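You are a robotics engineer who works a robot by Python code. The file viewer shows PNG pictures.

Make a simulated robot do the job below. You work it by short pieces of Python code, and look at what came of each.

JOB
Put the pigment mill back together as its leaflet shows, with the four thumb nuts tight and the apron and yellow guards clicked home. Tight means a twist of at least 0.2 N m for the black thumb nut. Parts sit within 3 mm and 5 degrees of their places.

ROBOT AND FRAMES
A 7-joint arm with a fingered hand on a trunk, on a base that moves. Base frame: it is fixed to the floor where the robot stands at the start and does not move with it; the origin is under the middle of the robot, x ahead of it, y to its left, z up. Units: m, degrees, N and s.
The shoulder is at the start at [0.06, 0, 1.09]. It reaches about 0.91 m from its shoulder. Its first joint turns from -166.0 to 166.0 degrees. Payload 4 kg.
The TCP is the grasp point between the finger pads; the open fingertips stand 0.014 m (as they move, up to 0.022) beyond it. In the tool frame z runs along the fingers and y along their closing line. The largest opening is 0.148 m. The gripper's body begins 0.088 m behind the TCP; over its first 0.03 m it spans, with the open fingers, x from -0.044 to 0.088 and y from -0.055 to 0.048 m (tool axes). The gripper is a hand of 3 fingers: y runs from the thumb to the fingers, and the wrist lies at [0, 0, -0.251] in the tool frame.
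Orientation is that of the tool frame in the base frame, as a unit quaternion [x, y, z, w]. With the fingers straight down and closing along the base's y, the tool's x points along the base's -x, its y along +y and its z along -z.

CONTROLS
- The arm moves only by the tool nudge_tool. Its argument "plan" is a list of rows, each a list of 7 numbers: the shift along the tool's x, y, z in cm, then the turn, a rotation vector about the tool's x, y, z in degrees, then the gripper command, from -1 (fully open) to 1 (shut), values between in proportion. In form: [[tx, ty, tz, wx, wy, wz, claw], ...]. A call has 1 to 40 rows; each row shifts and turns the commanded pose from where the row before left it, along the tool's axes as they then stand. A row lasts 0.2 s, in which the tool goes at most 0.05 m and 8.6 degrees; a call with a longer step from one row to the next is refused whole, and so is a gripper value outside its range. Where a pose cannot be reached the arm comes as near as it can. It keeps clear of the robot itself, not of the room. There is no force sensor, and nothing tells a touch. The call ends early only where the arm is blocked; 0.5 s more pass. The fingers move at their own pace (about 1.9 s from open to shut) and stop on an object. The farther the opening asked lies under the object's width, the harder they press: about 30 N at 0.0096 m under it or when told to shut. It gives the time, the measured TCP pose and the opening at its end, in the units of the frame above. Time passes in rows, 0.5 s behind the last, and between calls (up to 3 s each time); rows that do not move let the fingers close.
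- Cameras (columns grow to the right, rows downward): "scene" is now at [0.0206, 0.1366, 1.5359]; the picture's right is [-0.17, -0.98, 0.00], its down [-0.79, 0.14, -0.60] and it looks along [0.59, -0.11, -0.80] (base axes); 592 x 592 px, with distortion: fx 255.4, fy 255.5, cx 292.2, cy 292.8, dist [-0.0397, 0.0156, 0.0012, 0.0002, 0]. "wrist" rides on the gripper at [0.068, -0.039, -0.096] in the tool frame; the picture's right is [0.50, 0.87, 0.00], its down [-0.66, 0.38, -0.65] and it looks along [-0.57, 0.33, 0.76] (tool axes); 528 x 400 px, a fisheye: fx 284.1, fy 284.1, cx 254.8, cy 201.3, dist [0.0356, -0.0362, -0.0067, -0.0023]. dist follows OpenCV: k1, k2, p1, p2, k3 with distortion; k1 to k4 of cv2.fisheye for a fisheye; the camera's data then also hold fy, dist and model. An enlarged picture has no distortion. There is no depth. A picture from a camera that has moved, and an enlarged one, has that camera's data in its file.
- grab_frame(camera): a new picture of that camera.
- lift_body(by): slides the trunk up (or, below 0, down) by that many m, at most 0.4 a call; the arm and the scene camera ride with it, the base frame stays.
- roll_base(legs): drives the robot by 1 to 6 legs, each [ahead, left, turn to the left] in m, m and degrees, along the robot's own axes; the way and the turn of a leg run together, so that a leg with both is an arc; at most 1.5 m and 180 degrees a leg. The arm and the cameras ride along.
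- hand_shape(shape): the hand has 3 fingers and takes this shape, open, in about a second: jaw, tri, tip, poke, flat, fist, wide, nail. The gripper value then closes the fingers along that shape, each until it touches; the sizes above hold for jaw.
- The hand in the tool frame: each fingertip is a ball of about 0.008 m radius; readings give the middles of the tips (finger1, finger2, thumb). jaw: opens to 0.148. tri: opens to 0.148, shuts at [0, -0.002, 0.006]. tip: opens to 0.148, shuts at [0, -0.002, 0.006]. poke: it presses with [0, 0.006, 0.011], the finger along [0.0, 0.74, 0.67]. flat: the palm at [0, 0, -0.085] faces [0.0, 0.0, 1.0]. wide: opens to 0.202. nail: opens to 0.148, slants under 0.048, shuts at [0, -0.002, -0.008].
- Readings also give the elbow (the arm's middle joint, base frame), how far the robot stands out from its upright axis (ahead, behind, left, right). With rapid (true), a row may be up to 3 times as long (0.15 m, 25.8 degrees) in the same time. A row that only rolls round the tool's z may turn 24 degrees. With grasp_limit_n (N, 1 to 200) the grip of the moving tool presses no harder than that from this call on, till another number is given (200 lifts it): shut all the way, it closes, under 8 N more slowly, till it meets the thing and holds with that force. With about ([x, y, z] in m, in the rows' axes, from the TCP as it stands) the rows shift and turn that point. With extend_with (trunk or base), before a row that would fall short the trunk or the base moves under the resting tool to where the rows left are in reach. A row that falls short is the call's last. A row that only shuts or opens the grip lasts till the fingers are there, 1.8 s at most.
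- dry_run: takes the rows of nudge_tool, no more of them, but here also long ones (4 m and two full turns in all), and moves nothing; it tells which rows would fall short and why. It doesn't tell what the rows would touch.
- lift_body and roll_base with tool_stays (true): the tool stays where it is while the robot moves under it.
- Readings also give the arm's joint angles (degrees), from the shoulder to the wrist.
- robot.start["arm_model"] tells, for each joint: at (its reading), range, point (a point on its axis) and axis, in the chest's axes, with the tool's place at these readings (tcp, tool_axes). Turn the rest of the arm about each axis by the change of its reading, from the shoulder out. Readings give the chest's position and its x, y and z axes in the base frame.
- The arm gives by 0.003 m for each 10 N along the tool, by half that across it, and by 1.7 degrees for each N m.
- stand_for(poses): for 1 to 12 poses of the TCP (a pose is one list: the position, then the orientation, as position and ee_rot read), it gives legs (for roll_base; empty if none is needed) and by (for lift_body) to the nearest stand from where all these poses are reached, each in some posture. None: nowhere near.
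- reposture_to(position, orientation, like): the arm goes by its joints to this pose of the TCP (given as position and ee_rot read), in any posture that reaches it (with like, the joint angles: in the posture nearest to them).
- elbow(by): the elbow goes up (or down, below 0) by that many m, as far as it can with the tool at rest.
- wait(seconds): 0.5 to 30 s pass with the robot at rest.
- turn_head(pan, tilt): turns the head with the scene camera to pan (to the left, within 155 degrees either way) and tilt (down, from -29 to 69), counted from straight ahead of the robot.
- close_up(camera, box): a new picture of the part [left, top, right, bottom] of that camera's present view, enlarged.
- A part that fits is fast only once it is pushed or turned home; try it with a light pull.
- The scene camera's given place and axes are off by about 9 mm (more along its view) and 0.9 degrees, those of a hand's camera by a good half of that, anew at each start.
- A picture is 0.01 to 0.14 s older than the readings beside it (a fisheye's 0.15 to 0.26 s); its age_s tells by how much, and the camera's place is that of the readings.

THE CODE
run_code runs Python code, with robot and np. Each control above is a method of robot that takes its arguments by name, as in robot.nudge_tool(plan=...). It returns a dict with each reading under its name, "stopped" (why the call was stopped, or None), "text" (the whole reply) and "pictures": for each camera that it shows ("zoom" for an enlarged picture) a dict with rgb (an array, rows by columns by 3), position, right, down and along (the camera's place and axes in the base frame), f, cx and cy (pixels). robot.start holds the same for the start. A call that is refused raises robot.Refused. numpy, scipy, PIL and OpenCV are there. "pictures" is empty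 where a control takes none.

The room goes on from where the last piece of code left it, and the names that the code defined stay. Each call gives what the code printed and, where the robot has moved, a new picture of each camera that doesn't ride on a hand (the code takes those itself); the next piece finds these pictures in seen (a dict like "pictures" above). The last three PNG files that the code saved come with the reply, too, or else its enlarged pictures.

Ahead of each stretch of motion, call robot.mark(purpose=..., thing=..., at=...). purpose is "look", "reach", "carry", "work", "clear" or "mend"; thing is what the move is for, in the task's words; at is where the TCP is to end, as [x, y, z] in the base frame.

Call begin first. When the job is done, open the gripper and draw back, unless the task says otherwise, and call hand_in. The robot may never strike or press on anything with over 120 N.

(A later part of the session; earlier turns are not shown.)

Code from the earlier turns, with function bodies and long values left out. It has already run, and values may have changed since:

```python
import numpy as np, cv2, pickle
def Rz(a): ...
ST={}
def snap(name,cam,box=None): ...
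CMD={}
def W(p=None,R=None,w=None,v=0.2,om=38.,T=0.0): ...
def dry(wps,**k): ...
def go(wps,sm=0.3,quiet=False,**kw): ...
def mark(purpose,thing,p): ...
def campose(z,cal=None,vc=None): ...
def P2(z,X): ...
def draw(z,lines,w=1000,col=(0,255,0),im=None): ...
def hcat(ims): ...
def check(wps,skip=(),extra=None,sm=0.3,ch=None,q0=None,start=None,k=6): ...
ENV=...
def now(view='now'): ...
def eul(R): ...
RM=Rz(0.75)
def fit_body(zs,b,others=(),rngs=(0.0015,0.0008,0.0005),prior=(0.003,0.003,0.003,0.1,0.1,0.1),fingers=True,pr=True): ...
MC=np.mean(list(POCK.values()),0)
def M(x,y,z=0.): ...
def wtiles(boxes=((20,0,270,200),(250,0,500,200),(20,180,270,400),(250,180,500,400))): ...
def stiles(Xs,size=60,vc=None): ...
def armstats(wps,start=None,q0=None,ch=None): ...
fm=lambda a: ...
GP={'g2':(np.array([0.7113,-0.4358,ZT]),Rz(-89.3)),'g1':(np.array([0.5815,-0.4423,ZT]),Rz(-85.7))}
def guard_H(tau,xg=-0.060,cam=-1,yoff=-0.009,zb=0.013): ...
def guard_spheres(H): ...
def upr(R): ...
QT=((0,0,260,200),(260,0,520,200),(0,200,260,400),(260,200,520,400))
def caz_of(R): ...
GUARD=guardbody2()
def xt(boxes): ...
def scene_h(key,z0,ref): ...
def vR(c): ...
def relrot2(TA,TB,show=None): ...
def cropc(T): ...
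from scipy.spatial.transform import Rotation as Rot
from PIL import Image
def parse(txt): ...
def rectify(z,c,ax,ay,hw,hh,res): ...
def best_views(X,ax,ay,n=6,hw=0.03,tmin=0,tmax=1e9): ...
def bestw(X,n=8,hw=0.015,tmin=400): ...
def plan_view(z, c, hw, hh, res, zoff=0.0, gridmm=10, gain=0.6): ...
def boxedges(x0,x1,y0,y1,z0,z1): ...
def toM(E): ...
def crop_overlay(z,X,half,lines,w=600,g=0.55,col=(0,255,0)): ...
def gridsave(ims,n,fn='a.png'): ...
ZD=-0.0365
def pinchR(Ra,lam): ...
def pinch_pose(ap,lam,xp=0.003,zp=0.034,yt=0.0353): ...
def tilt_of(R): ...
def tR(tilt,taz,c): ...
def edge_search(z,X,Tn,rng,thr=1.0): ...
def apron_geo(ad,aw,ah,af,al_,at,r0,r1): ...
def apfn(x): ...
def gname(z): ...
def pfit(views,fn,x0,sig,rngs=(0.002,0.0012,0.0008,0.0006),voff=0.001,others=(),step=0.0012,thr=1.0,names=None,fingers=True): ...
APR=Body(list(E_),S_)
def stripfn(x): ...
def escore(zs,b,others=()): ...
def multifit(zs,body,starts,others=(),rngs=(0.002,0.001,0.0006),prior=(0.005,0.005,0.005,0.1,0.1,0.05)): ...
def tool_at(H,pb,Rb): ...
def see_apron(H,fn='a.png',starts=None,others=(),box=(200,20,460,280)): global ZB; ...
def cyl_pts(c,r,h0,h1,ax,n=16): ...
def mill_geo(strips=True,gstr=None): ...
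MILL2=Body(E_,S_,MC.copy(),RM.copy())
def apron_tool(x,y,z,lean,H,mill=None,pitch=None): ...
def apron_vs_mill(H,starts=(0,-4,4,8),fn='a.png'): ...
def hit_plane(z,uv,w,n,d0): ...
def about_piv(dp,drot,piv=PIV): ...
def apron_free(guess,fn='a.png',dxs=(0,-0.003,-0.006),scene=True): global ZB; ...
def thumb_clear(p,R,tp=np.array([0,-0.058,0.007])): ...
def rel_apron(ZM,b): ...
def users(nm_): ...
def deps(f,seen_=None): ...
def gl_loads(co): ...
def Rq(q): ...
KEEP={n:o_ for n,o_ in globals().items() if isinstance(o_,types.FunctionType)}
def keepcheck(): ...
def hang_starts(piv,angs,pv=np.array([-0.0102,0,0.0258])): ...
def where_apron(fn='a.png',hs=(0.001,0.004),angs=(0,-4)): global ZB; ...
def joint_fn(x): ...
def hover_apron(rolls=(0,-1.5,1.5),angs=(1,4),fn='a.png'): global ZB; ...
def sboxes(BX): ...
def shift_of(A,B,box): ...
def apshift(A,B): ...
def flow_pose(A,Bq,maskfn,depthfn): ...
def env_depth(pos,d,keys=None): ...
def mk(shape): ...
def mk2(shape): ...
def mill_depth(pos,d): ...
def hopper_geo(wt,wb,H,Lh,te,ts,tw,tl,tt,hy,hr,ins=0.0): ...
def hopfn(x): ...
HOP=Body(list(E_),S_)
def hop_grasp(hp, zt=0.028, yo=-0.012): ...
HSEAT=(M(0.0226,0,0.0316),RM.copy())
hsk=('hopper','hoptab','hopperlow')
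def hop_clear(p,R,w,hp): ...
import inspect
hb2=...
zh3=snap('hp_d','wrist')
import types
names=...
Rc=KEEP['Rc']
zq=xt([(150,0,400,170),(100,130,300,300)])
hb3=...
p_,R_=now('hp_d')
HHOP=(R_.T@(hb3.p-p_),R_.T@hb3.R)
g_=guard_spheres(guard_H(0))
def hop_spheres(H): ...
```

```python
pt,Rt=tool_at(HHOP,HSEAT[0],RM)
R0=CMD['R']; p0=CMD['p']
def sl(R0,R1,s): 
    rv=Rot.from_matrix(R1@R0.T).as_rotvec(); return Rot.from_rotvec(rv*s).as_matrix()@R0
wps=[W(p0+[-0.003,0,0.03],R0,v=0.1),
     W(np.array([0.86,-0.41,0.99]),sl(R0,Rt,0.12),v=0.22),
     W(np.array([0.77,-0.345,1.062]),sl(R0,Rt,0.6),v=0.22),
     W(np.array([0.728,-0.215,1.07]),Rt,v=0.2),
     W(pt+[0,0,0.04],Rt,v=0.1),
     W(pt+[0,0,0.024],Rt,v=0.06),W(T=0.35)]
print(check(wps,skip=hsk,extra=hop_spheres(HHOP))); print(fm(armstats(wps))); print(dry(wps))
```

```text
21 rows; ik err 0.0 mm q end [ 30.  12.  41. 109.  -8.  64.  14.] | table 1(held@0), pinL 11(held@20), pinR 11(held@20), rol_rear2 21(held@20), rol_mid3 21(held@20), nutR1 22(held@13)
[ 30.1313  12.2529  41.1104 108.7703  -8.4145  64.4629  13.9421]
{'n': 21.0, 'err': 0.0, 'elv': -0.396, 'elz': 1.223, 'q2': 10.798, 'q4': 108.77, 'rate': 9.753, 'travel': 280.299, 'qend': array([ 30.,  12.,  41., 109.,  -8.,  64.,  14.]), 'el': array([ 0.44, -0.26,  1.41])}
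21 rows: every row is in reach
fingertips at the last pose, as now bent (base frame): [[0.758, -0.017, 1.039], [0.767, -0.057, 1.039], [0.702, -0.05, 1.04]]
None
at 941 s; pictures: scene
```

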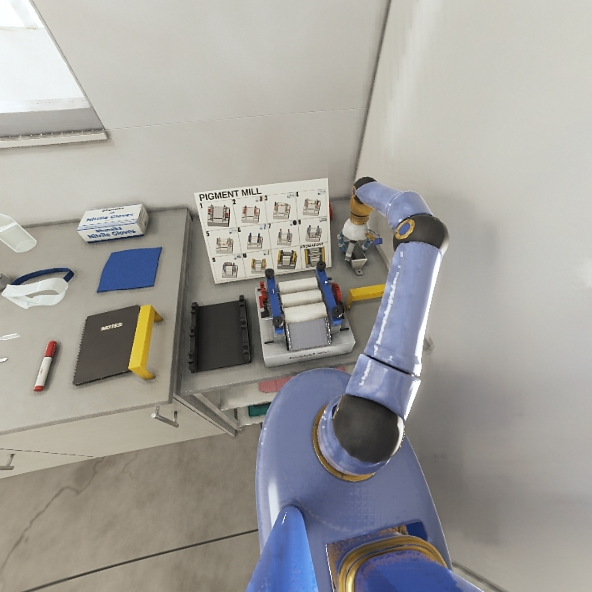

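```python
mark('carry','hopper',pt)
go(wps)
z=snap('now','wrist'); p,R=now(); print((p-CMD['p'])*1000,caz_of(R),tilt_of(R))
zh4=snap('hp_e','wrist'); zq=xt([(150,0,400,170),(100,130,300,300)])
hb4=multifit([zh4]+zq,HOP,[(p+R@HHOP[0]+np.array([dx,0,dz]),R@HHOP[1]@Rot.from_euler('y',rx,degrees=True).as_matrix()) for dx in (0,) for dz in (-0.002,0,0.002) for rx in (-3,0,3)],prior=(0.005,0.005,0.003,0.08,0.08,0.05))
print(RM.T@(hb4.p-MC)*1000,eul(RM.T@hb4.R))
p_,R_=now('hp_e'); HH4=(R_.T@(hb4.p-p_),R_.T@hb4.R); print(HH4)
hcat([draw(zh4,hb4.lines(),w=1000),draw(zq[0],hb4.lines(),w=758)]).save('a.png')
```

```text
err mm [-1.7158 -0.8268 -1.3478] deg [-0.2894 -0.1698  0.1881]
t 945.2 stopped None p [ 0.7226 -0.1891  1.0443] z [-0.0374 -0.005  -0.9993] y [ 0.9992  0.0118 -0.0375] w 0.0588 jaw
  q [28.9, 11.5, 39.4, 109.4, -7.9, 64.0, 13.1] elbow [ 0.439  -0.2552  1.4131] tips [[0.0204, 0.0182, 0.0036], [-0.0197, 0.0176, 0.0041], [-0.0002, -0.0445, 0.0053]]
[-0.7016 -0.7046 -0.7441] 120.72533555172265 (np.float64(2.13959242278027), np.float64(-174.83468570126632))
scores [0.76 0.76 0.76 0.76 0.76 0.76]
[21.9908 -0.8711 55.1723] [-0.41  0.06  0.39]
(array([-0.0008, -0.0126,  0.0334]), array([[ 0.007 ,  1.    ,  0.0043],
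       [ 0.9993, -0.0068, -0.0362],
       [-0.0362,  0.0045, -0.9993]]))
at 945 s; pictures: scene, a.png
```

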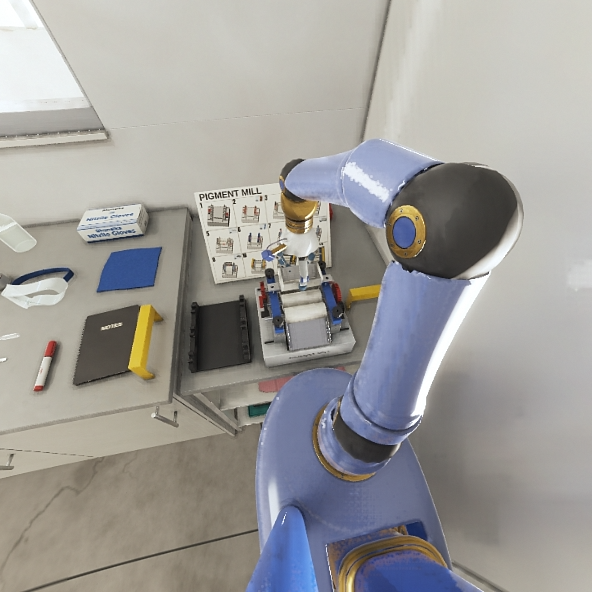

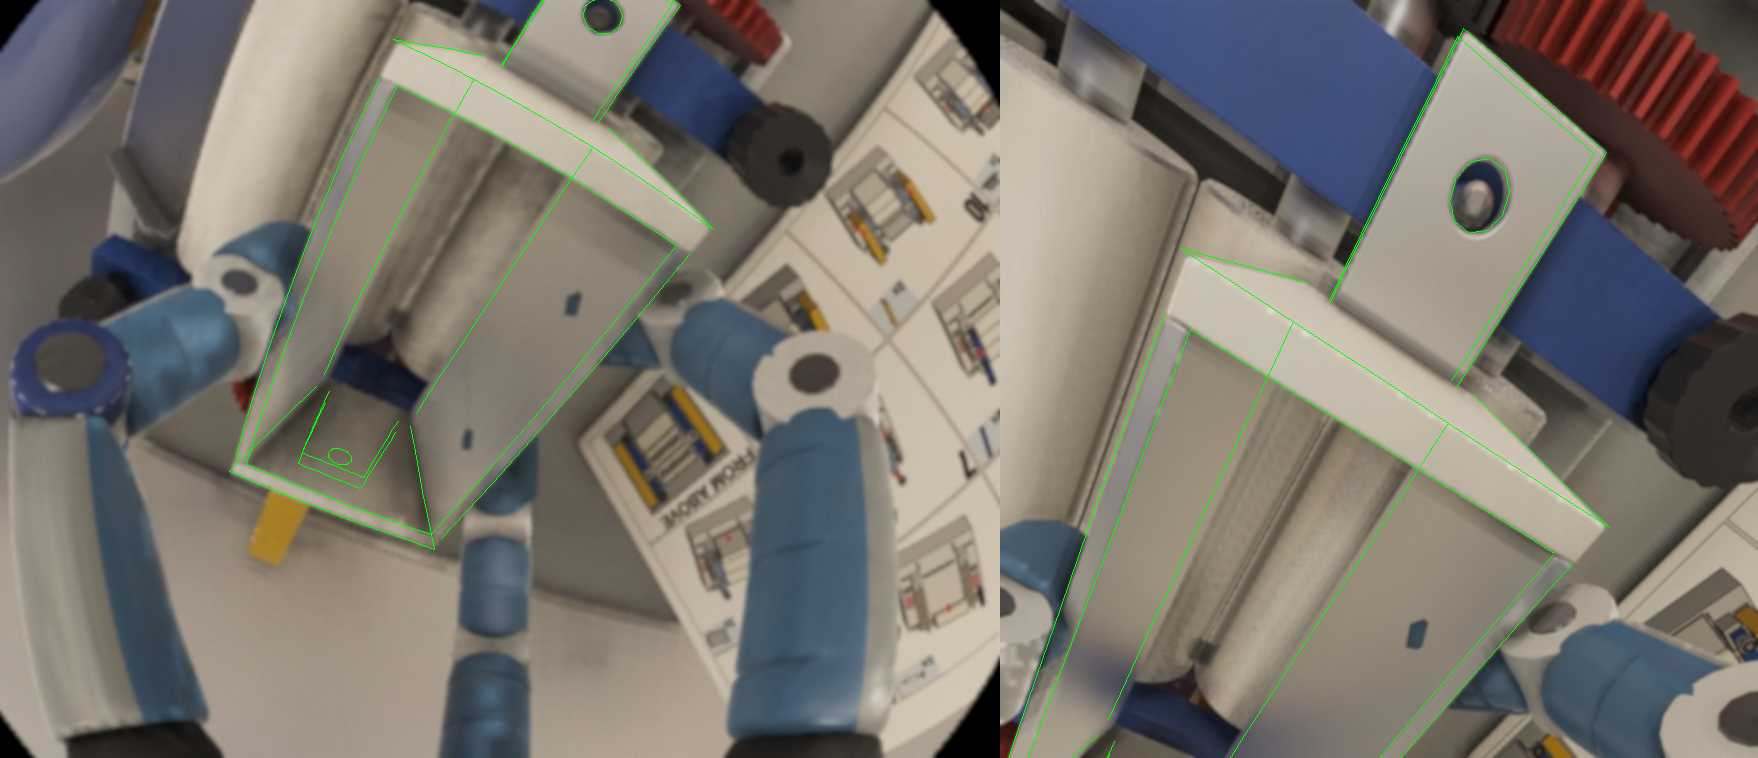

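```python
def circ(c,r,n=24,R=np.eye(3)):
    t=np.linspace(0,2*np.pi,n+1); return c+np.c_[r*np.cos(t),r*np.sin(t),0*t]@R.T
pinT=[M(0.0226,s*0.0751,0.0454) for s in (1,-1)]
pinL=[circ(c,0.003) for c in pinT]+[circ(c-[0,0,0.0138],0.003) for c in pinT]
hc=[hb4.p+hb4.R@np.array([0,s*0.0751,0.0053]) for s in (1,-1)]
c=P2(zh4,hc[0])[0]; print(c)
zL=snap('hp_L','wrist',[int(c[0]-35),0,int(c[0]+35),60])
zsS=stiles([ (hc[0]+pinT[0])/2,(hc[1]+pinT[1])/2],size=30) if True else None
print(type(zsS),len(zsS))
ims=[Image.fromarray(crop_overlay(zL,hc[0],0.012,list(hb4.lines())+pinL,w=640,g=0.8))]+[Image.fromarray(crop_overlay(z_,(h_+p_)/2,0.025,list(hb4.lines())+pinL,w=640,g=0.8)) for z_,h_,p_ in zip(zsS,hc,pinT)]
hcat(ims).save('a.png')
ims=[Image.fromarray(crop_overlay(zL,hc[0],0.012,[],w=640,g=0.8))]+[Image.fromarray(crop_overlay(z_,(h_+p_)/2,0.025,[],w=640,g=0.8)) for z_,h_,p_ in zip(zsS,hc,pinT)]
hcat(ims).save('b.png')
```

```text
[318.1298   8.0724]
<class 'list'> 2
at 945 s; pictures: a.png, b.png
```

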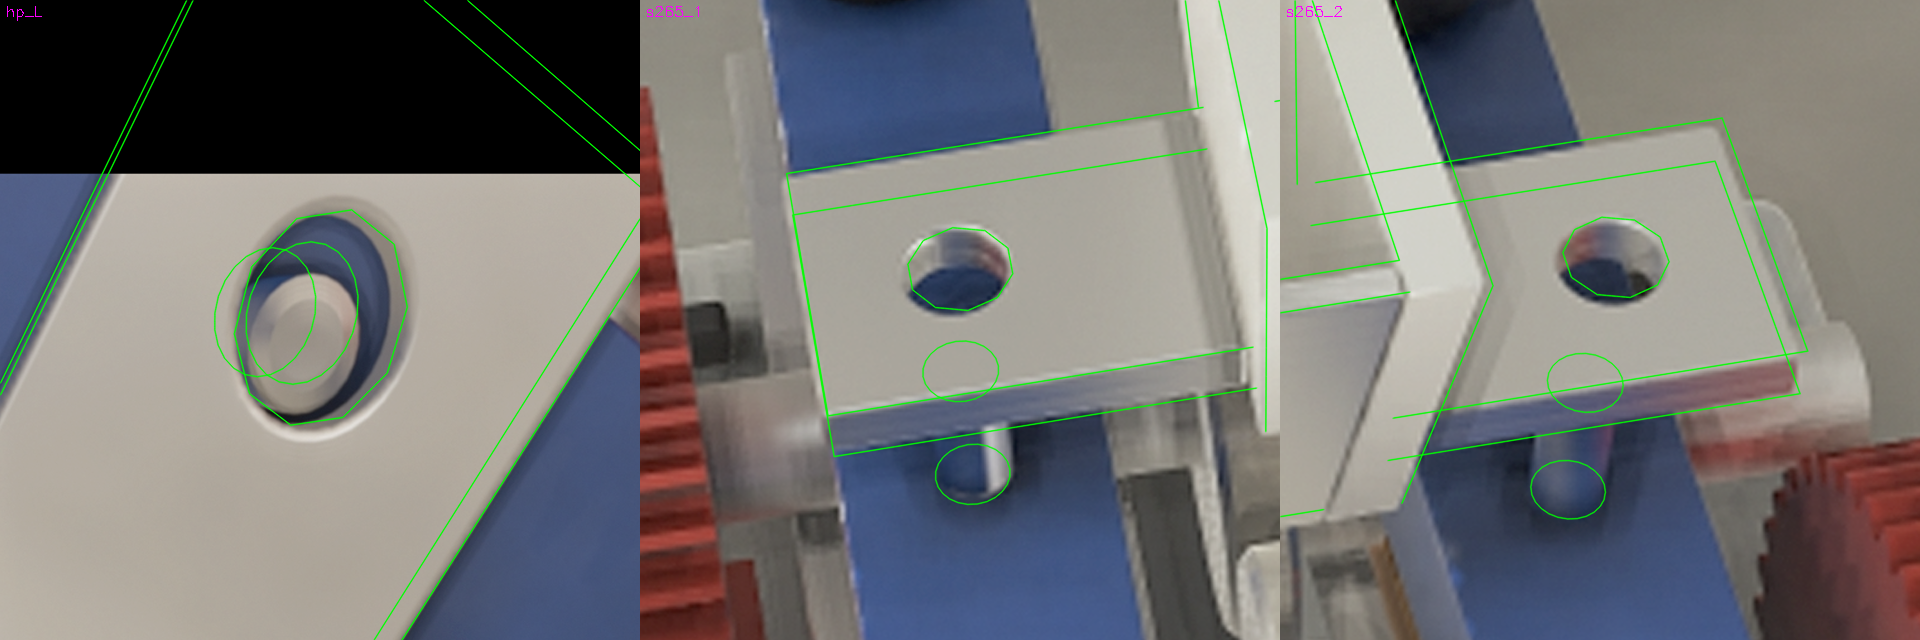

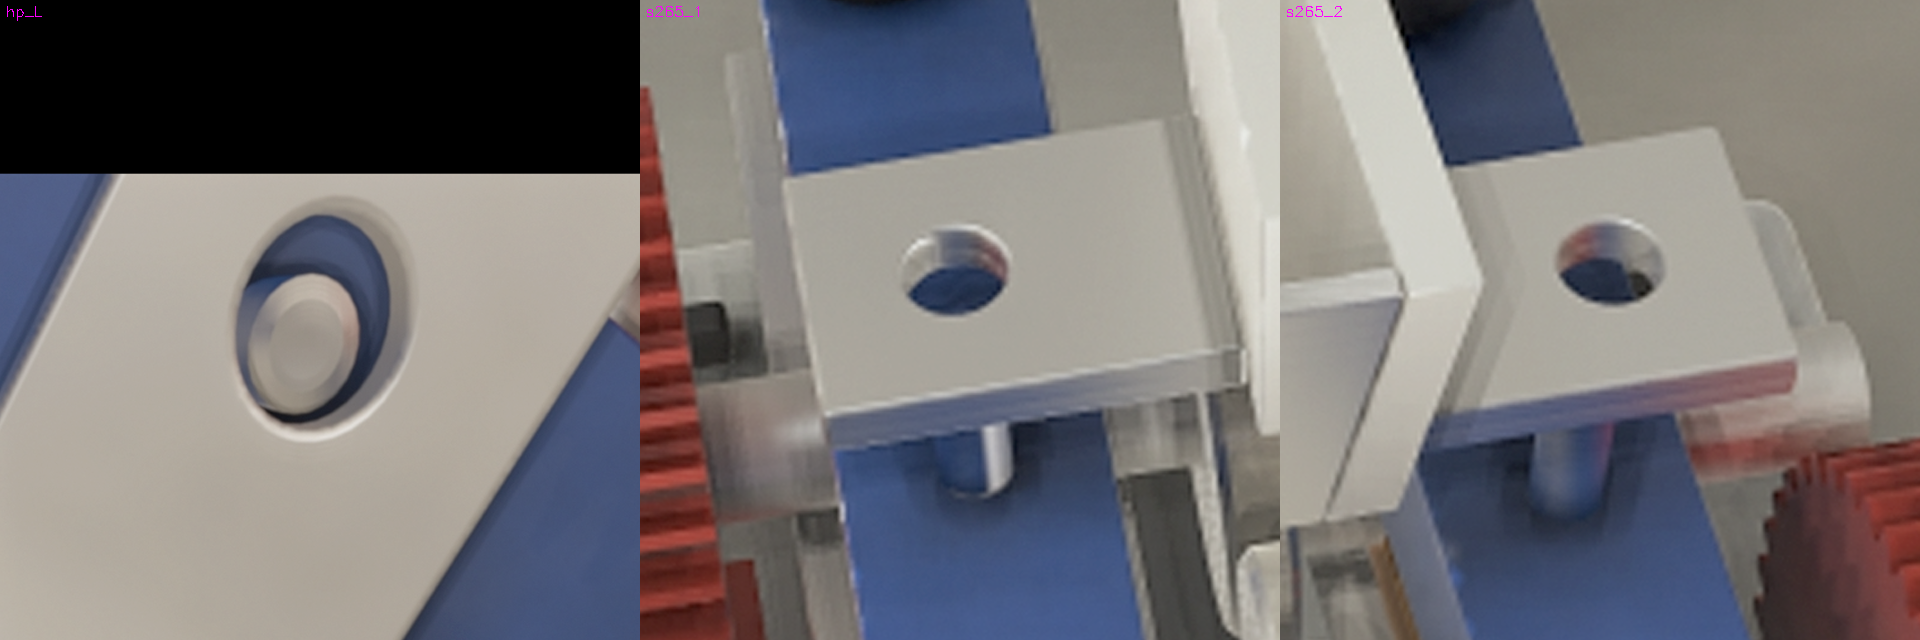

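```python
def uncrop(z,X,half,w,px):
    c=P2(z,X)[0]; pos=campose(z)[0]
    d=(X-pos)/np.linalg.norm(X-pos); a=np.cross(d,[0,0,1.]) if abs(d[2])<0.999 else np.array([1.,0,0]); a/=np.linalg.norm(a)
    s=np.linalg.norm(P2(z,X+0.001*a)[0]-c)*half*1000; sc=w/(2*s)
    return (np.array(px,float)-w/2)/sc+c
def mm_(X): return RM.T@(np.array(X)-MC)*1000
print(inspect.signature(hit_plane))
def hp_(z,px,zz):
    r=hit_plane(z,px,zz); return np.array(r).reshape(-1)[:3]
try:
    print('wrist hole',mm_(hp_(zL,uncrop(zL,hc[0],0.012,640,(324,318)),hc[0][2])),'model',mm_(hc[0]))
    print('wrist pin',mm_(hp_(zL,uncrop(zL,hc[0],0.012,640,(305,343)),pinT[0][2])))
    for z_,h_,p_,ph,pp in zip(zsS,hc,pinT,[(316,269),(330,260)],[(335,467),(288,485)]):
        X=(h_+p_)/2
        print('scene hole',mm_(hp_(z_,uncrop(z_,X,0.025,640,ph),h_[2])),'model',mm_(h_),'pin base',mm_(hp_(z_,uncrop(z_,X,0.025,640,pp),p_[2]-0.0138)))
except Exception as e: print('ERR',e)
zq2=wtiles(QT)
mb=fit_body(list(zq2)+[zh4],MILL2.at(MC,RM),others=[hb4]+[o for o in ([APR] if False else [])])
print(mm_(mb.p),eul(RM.T@mb.R))
print('hopper in fitted mill',mb.R.T@(hb4.p-mb.p)*1000,eul(mb.R.T@hb4.R))
```

```text
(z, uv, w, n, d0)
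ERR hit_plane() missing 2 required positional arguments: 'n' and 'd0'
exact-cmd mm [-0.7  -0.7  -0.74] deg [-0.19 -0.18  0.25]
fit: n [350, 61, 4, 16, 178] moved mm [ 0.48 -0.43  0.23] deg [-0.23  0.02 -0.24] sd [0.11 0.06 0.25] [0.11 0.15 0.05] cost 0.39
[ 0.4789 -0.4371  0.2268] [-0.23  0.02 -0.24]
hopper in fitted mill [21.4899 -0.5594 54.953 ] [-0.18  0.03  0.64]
at 945 s; pictures: 2339_zoom.png, 2340_zoom.png, 2341_zoom.png
```

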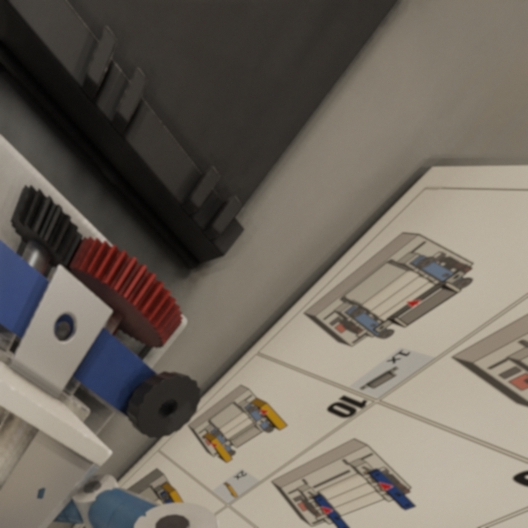

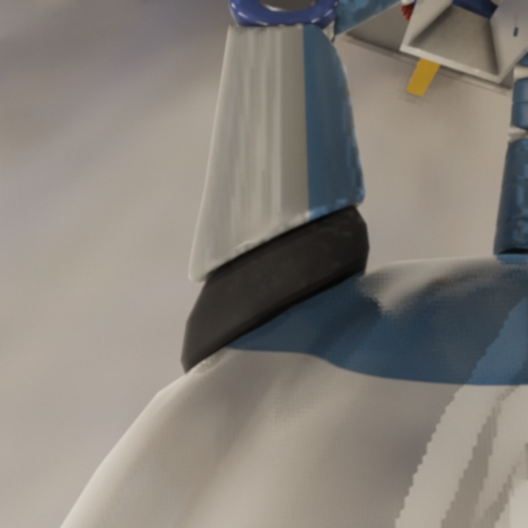

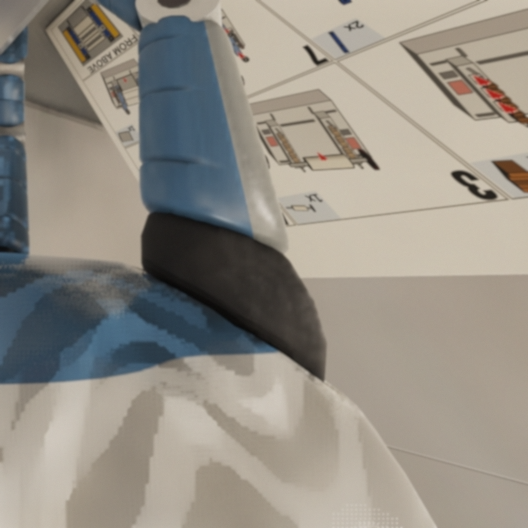

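```python
def hp_(z,px,zz):
    # numeric inverse of P2 on the plane z=zz
    X=np.array([MC[0],MC[1],zz],float)
    from scipy.optimize import least_squares
    r=least_squares(lambda x:(P2(z,np.array([x[0],x[1],zz]))[0]-px),X[:2]+np.array(HINT),x_scale=0.001)
    return np.r_[r.x,zz]
HINT=(0.0226,0.075)
print('wrist hole',mm_(hp_(zL,uncrop(zL,hc[0],0.012,640,(324,318)),hc[0][2])),'model',mm_(hc[0]))
print('wrist pin',mm_(hp_(zL,uncrop(zL,hc[0],0.012,640,(305,343)),pinT[0][2])))
for z_,h_,p_,ph,pp,s in zip(zsS,hc,pinT,[(316,269),(330,260)],[(335,467),(288,485)],(1,-1)):
    X=(h_+p_)/2; HINT=(0.0226,0.075*s)
    print('scene hole',mm_(hp_(z_,uncrop(z_,X,0.025,640,ph),h_[2])),'model',mm_(h_),'pin base',mm_(hp_(z_,uncrop(z_,X,0.025,640,pp),p_[2]-0.0138)))
```

```text
wrist hole [21.6007 74.4173 59.9343] model [21.4805 74.2631 59.9343]
wrist pin [23.5589 74.2195 45.4   ]
scene hole [21.4683 74.5602 59.9343] model [21.4805 74.2631 59.9343] pin base [23.2225 74.7912 31.6   ]
scene hole [ 22.2585 -75.4194  61.01  ] model [ 22.512  -75.9295  61.01  ] pin base [ 23.005  -75.2405  31.6   ]
at 945 s; pictures: none, as the robot has not moved
```

```python
piv=HH4[0]
p1,R1=about_piv((1.3,0.15,-8.3),(0.25,0,-0.5),piv)
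go([W(p1,R1,v=0.03),W(T=0.4)])
def hop_look(zb):
    z=snap('now','wrist'); p,R=now()
    hbx=HOP.at(p+R@HH4[0],R@HH4[1])
    hc=[hbx.p+hbx.R@np.array([0,s*0.0751,0.0053]) for s in (1,-1)]
    zL=snap('hp_L%d'%int(ST['t']*10),'wrist',[283,0,353,60])
    zsS=stiles([(hc[0]+pinT[0])/2,(hc[1]+pinT[1])/2],size=30)
    ims=[Image.fromarray(crop_overlay(zL,hc[0],0.012,[],w=640,g=0.8))]+[Image.fromarray(crop_overlay(z_,(h_+p_)/2,0.025,[],w=640,g=0.8)) for z_,h_,p_ in zip(zsS,hc,pinT)]
    hcat(ims).save('b.png'); print('hopper',mm_(hbx.p),eul(RM.T@hbx.R))
    return hbx,hc,zL,zsS
hbx,hc,zL,zsS=hop_look(0)
```

```text
err mm [-1.9843 -1.1443 -1.8504] deg [ 0.0012 -0.308  -0.0573]
t 946.3 stopped None p [ 0.7237 -0.1895  1.0355] z [-0.035   0.005  -0.9994] y [ 0.9994 -0.0009 -0.035 ] w 0.0586 jaw
  q [31.6, 12.8, 42.5, 110.4, -9.0, 62.3, 14.8] elbow [ 0.4391 -0.2645  1.412 ] tips [[0.0204, 0.0182, 0.0036], [-0.0197, 0.0176, 0.0041], [-0.0002, -0.0445, 0.0053]]
hopper [23.1721 -0.5261 45.7663] [ 0.04 -0.05 -0.38]
at 946 s; pictures: scene, b.png
```

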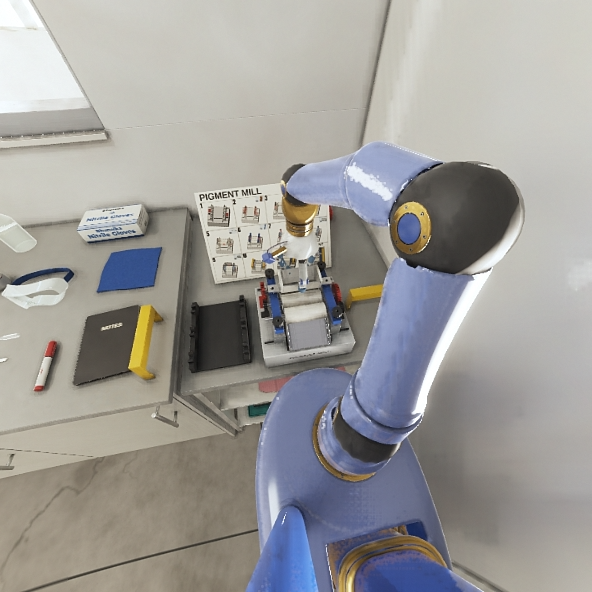

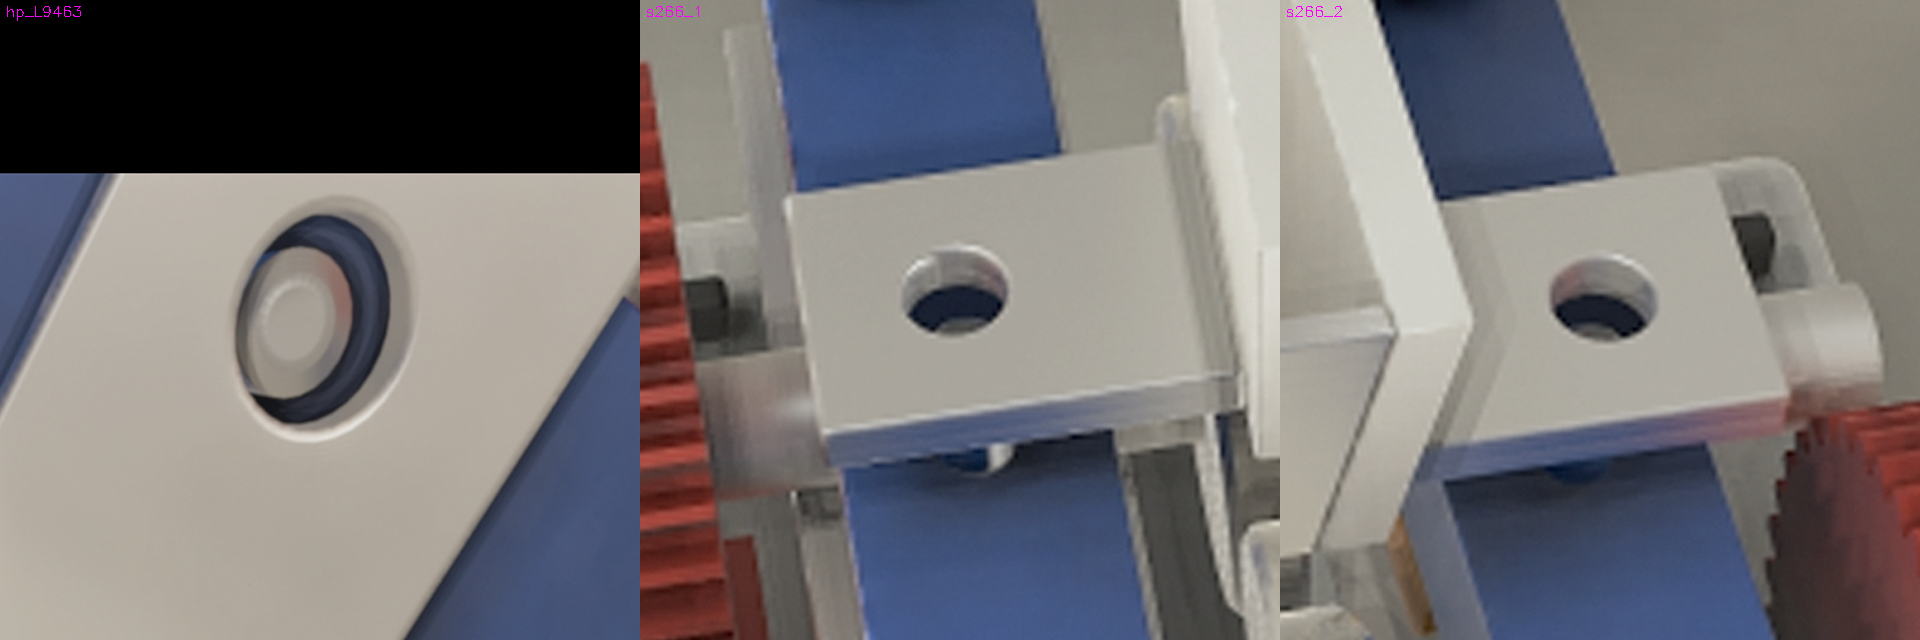

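```python
p1,R1=about_piv((-0.1,0.0,-14.6),(0,0,0),piv)
go([W(p1,R1,v=0.025),W(T=0.4)])
hbx,hc,zL,zsS=hop_look(0)
zh5=snap('hp_f','wrist'); zq=xt([(150,0,400,170),(100,130,300,300)])
hb5=multifit([zh5]+zq,HOP,[(hbx.p+np.array([0,0,dz]),hbx.R) for dz in (0,0.002)],prior=(0.005,0.005,0.003,0.08,0.08,0.05))
print(mm_(hb5.p),eul(RM.T@hb5.R))
p_,R_=now('hp_f'); print((R_.T@(hb5.p-p_)-HH4[0])*1000)
```

```text
err mm [-0.979  -0.2046 -1.2504] deg [ 0.0012 -0.308  -0.0573]
t 947.8 stopped None p [ 0.7246 -0.1885  1.0215] z [-0.035   0.005  -0.9994] y [ 0.9994 -0.0009 -0.035 ] w 0.0586 jaw
  q [30.9, 14.2, 42.0, 111.7, -10.1, 60.0, 15.8] elbow [ 0.4517 -0.2657  1.4127] tips [[0.0207, 0.0166, 0.004], [-0.0197, 0.0176, 0.0041], [-0.0002, -0.0445, 0.0053]]
hopper [23.8861 -0.7734 30.1068] [ 0.12 -0.11 -0.34]
scores [0.76 0.76]
[23.8827 -0.795  30.1158] [ 0.11 -0.04 -0.36]
[-0.0216 -0.0034 -0.009 ]
at 948 s; pictures: scene, b.png
```

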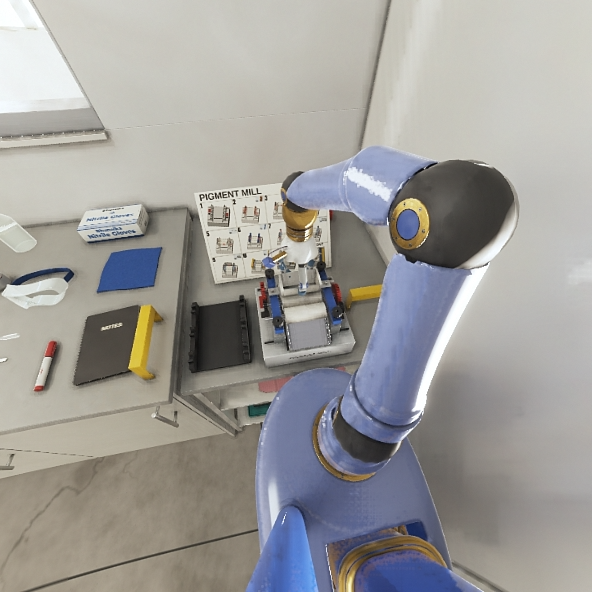

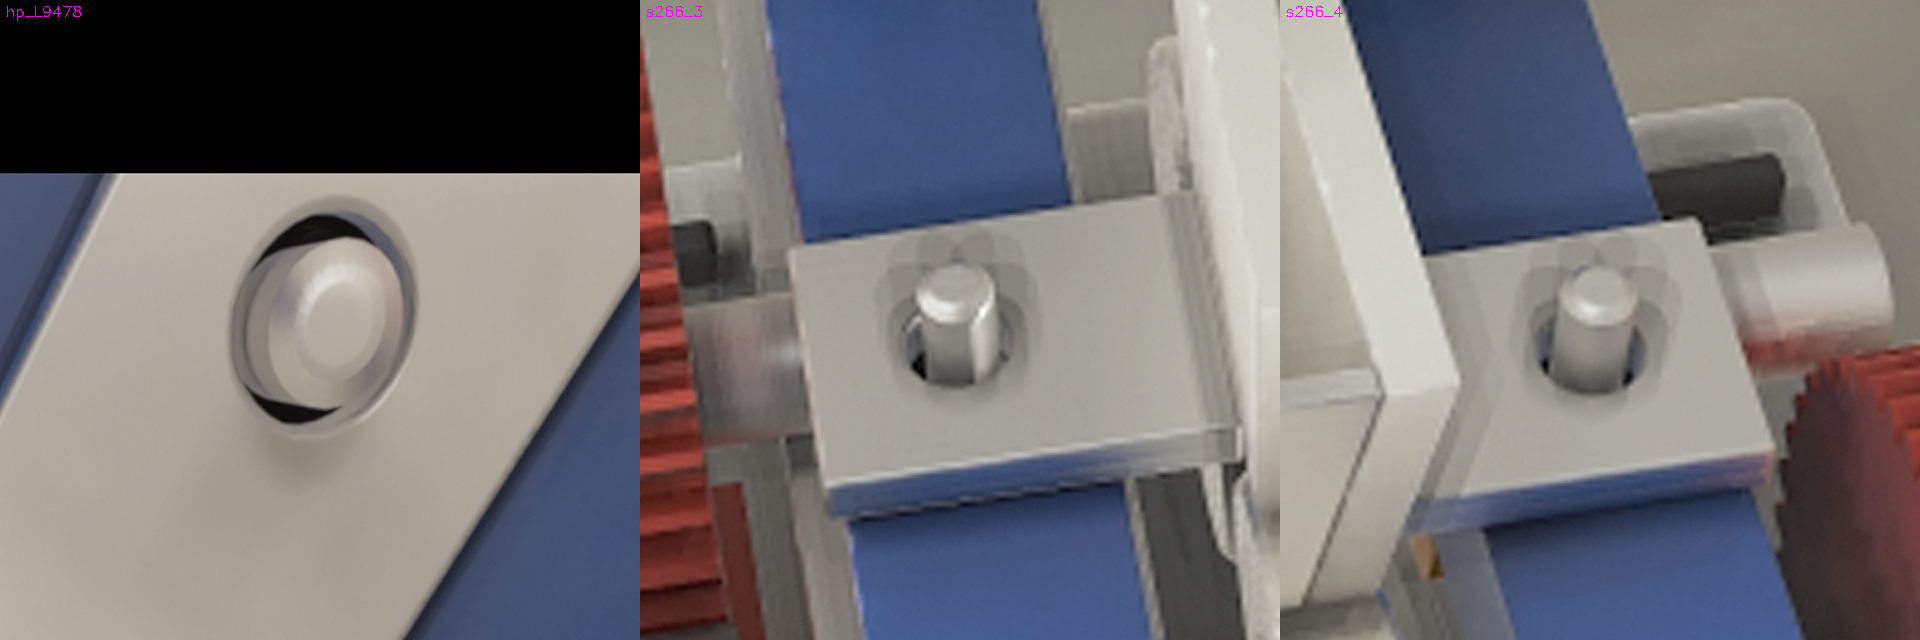

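```python
zq2=xt([(20,0,270,200),(250,0,500,200),(150,0,330,120),(300,0,480,130)])
mb=fit_body(list(zq2)+[zh5],MILL2.at(MC,RM),others=[hb5],prior=(0.004,0.004,0.004,0.02,0.02,0.02))
print('hopper in fitted mill',mb.R.T@(hb5.p-mb.p)*1000,eul(mb.R.T@hb5.R))
zs_=stiles([M(0.0226,0.06,0.04),M(0.0226,-0.06,0.04)],size=45)
mb2=fit_body(zs_,MILL2.at(MC,RM),others=[hb5],prior=(0.004,0.004,0.0003,0.002,0.002,0.02))
hb6=fit_body(zs_,HOP.at(*HSEAT),others=[],prior=(0.001,0.003,0.003,0.03,0.01,0.02))
print('scene: hopper in fitted mill',mb2.R.T@(hb6.p-mb2.p)*1000,eul(mb2.R.T@hb6.R))
hcat([draw(z_,list(hb6.lines())+list(mb2.lines()),w=900) for z_ in zs_]).save('a.png')
```

```text
fit: n [332, 46, 5, 40, 204] moved mm [-1.09  0.1  -1.91] deg [ 0.08 -0.16  0.69] sd [0.1  0.04 0.19] [0.11 0.11 0.02] cost 0.37
hopper in fitted mill [25.043  -1.1653 31.9571] [ 0.03  0.12 -1.05]
fit: n [237, 61] moved mm [ 0.08  0.41 -0.19] deg [ 0.03 -0.07 -0.06] sd [0.16 0.04 0.17] [0.05 0.1  0.03] cost 0.47
fit: n [395, 300] moved mm [ 0.68  0.23 -0.18] deg [ 0.13  0.13 -0.4 ] sd [0.1  0.03 0.13] [0.04 0.05 0.03] cost 0.3
scene: hopper in fitted mill [23.2344 -0.1506 31.5862] [ 0.09  0.2  -0.33]
at 948 s; pictures: a.png
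```

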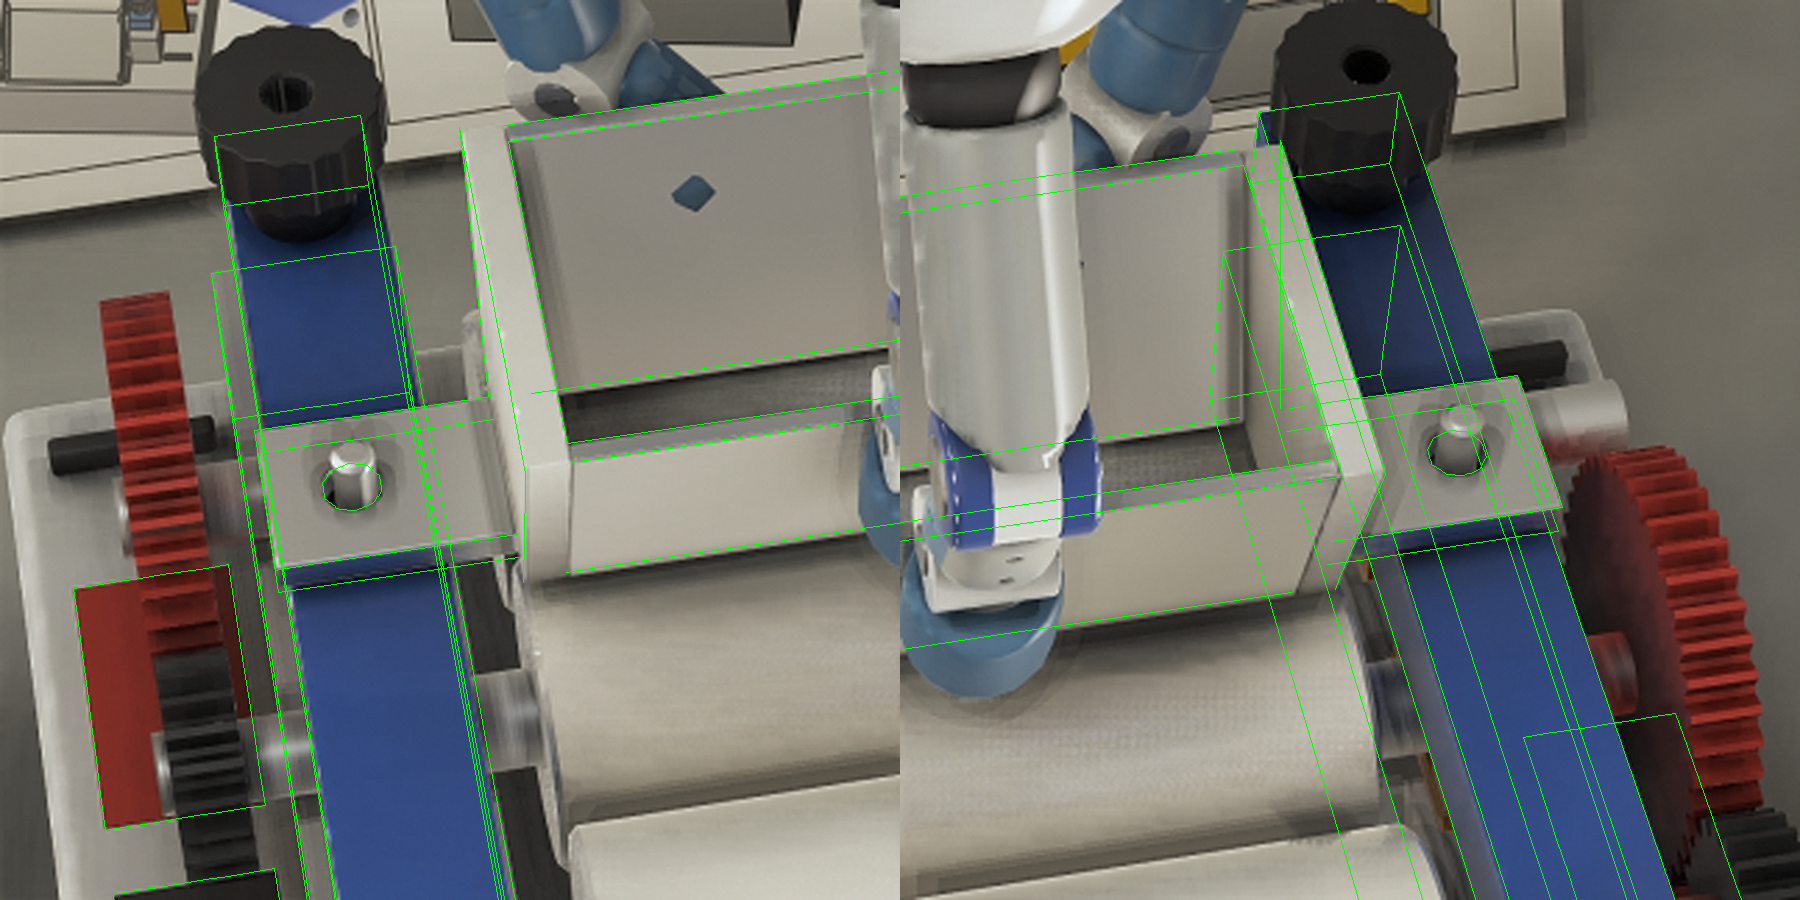

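```python
print([ (np.round(np.array(v).min(0),4),np.round(np.array(v).max(0),4)) for v in GUARD.P]) if hasattr(GUARD,'P') else None
print(GP)
zg2=stiles([GP['g2'][0]+[0,0,0.04]],size=75)[0]; zg1=stiles([GP['g1'][0]+[0,0,0.04]],size=95)[0]
hcat([draw(zg2,GUARD.at(*GP['g2']).lines(),w=900),draw(zg1,GUARD.at(*GP['g1']).lines(),w=900)]).save('a.png')
zz=stiles([M(-0.09,0.105,ZD),M(-0.09,-0.105,ZD),M(0.09,0.105,ZD),M(0.09,-0.105,ZD)],size=28)
hcat([Image.fromarray(z_['rgb']).resize((480,480),Image.LANCZOS) for z_ in zz]).save('b.png')
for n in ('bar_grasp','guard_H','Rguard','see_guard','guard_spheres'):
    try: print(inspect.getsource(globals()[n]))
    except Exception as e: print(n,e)
```

```text
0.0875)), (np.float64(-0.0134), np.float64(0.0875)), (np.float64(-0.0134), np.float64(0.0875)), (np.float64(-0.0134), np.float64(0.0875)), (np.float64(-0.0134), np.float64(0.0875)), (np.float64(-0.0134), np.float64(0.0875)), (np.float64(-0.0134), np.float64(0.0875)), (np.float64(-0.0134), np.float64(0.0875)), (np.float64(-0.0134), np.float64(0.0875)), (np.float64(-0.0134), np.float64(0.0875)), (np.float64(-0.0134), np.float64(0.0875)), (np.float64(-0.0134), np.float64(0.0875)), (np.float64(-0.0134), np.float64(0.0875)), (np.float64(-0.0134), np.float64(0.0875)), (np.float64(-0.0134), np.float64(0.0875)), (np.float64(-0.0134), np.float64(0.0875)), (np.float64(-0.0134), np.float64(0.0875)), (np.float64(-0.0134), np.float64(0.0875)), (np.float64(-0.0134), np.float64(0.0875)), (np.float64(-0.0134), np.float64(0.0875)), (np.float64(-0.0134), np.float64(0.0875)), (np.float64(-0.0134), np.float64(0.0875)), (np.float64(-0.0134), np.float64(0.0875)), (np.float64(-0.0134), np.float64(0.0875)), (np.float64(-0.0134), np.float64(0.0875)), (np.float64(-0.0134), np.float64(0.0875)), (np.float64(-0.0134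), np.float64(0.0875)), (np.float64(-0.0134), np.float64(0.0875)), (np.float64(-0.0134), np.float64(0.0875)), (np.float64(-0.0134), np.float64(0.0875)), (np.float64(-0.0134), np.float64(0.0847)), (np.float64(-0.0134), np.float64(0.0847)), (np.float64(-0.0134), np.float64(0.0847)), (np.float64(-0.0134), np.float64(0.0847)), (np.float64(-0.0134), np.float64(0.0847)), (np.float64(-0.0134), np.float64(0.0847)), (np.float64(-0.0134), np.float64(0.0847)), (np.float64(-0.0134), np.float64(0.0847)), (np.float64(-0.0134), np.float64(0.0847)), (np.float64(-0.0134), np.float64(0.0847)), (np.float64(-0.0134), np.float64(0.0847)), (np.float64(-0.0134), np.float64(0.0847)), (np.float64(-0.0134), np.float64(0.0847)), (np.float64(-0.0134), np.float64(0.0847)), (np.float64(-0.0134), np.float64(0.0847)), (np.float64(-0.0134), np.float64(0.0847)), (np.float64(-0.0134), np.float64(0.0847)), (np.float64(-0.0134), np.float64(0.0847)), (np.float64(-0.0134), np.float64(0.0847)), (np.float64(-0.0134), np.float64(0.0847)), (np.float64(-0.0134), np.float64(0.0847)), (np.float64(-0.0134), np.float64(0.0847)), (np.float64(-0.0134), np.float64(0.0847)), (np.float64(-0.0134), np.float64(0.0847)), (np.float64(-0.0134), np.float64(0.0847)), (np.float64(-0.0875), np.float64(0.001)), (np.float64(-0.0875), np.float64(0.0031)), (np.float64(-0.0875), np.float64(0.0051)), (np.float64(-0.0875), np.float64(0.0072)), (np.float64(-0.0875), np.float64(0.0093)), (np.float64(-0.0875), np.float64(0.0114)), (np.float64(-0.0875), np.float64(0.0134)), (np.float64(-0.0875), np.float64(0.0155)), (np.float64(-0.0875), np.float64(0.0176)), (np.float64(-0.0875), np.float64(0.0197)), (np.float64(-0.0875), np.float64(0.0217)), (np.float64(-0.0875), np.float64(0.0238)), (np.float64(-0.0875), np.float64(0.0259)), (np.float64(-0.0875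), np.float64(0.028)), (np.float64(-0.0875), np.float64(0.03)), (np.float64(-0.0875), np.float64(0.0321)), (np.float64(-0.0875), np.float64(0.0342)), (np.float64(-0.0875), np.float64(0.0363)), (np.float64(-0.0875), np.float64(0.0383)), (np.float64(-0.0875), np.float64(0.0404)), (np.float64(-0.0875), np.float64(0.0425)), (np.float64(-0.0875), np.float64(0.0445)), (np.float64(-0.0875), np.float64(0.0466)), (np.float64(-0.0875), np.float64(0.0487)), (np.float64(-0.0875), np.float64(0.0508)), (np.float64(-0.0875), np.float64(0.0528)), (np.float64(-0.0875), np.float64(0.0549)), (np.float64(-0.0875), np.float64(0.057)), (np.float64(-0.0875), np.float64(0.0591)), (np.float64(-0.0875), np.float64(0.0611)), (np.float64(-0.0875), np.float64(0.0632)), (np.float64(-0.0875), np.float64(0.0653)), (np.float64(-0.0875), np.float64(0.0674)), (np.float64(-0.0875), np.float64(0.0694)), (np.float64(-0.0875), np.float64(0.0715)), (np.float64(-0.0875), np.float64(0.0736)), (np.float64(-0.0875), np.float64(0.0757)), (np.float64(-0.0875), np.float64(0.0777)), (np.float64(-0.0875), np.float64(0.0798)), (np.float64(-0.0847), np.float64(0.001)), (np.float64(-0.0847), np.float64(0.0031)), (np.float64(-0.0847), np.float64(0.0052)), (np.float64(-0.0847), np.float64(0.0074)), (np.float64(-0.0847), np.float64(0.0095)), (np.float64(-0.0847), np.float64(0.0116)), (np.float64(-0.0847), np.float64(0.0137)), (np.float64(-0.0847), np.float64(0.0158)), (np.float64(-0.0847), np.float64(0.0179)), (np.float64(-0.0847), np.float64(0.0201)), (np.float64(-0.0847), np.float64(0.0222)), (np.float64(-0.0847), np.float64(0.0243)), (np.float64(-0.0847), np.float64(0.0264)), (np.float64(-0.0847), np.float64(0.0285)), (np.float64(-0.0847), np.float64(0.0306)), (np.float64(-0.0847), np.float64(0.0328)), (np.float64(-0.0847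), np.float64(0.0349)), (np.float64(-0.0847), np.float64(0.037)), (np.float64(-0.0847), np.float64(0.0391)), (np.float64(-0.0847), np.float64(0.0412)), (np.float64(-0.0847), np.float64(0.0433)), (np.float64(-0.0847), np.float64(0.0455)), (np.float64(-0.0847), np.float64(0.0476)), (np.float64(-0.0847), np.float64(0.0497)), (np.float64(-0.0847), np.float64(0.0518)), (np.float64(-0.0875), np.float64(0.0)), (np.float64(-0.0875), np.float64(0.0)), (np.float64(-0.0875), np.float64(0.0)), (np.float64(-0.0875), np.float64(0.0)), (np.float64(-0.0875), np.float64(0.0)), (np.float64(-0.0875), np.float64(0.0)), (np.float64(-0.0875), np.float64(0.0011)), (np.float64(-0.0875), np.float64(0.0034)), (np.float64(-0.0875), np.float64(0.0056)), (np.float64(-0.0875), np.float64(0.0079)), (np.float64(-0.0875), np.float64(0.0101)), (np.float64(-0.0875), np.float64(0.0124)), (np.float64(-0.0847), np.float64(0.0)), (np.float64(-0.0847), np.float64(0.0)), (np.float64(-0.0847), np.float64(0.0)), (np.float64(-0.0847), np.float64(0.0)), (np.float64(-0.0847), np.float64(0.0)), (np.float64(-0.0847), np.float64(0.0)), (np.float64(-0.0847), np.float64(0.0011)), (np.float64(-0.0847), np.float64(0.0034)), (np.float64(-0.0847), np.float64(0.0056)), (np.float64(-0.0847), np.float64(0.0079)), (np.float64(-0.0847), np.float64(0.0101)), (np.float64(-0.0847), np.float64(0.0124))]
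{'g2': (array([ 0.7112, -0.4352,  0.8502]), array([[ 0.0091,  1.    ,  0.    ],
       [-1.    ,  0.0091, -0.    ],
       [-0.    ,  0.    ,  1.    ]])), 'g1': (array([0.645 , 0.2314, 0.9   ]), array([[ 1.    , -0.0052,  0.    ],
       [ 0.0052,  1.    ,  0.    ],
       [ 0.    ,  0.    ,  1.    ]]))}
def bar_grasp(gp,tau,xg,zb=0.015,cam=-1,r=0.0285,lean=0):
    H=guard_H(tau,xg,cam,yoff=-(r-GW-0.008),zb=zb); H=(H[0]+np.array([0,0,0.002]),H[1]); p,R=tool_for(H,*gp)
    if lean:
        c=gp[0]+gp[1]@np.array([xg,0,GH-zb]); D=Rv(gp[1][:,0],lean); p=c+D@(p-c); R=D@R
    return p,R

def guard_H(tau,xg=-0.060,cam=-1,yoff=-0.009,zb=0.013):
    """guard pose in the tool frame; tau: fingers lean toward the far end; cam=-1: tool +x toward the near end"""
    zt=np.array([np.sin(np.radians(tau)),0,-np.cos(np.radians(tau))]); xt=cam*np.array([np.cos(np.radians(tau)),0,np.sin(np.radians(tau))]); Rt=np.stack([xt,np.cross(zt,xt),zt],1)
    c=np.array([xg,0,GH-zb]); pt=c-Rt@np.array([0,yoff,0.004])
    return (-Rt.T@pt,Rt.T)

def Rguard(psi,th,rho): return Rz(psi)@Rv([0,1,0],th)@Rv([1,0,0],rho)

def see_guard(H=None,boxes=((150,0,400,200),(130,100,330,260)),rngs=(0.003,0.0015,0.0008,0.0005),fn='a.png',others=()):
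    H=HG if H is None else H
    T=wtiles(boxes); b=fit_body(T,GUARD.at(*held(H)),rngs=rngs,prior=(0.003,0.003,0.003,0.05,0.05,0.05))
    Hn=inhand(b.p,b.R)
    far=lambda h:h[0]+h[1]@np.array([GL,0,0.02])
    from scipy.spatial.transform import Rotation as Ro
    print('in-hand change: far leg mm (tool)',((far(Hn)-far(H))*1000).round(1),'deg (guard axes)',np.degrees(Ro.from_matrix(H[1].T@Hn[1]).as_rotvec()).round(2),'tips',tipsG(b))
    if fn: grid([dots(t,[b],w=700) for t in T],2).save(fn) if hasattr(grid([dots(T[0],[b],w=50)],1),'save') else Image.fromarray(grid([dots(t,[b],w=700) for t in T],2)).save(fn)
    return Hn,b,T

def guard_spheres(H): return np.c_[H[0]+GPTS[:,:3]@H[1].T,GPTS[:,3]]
at 948 s; pictures: a.png, b.png
```

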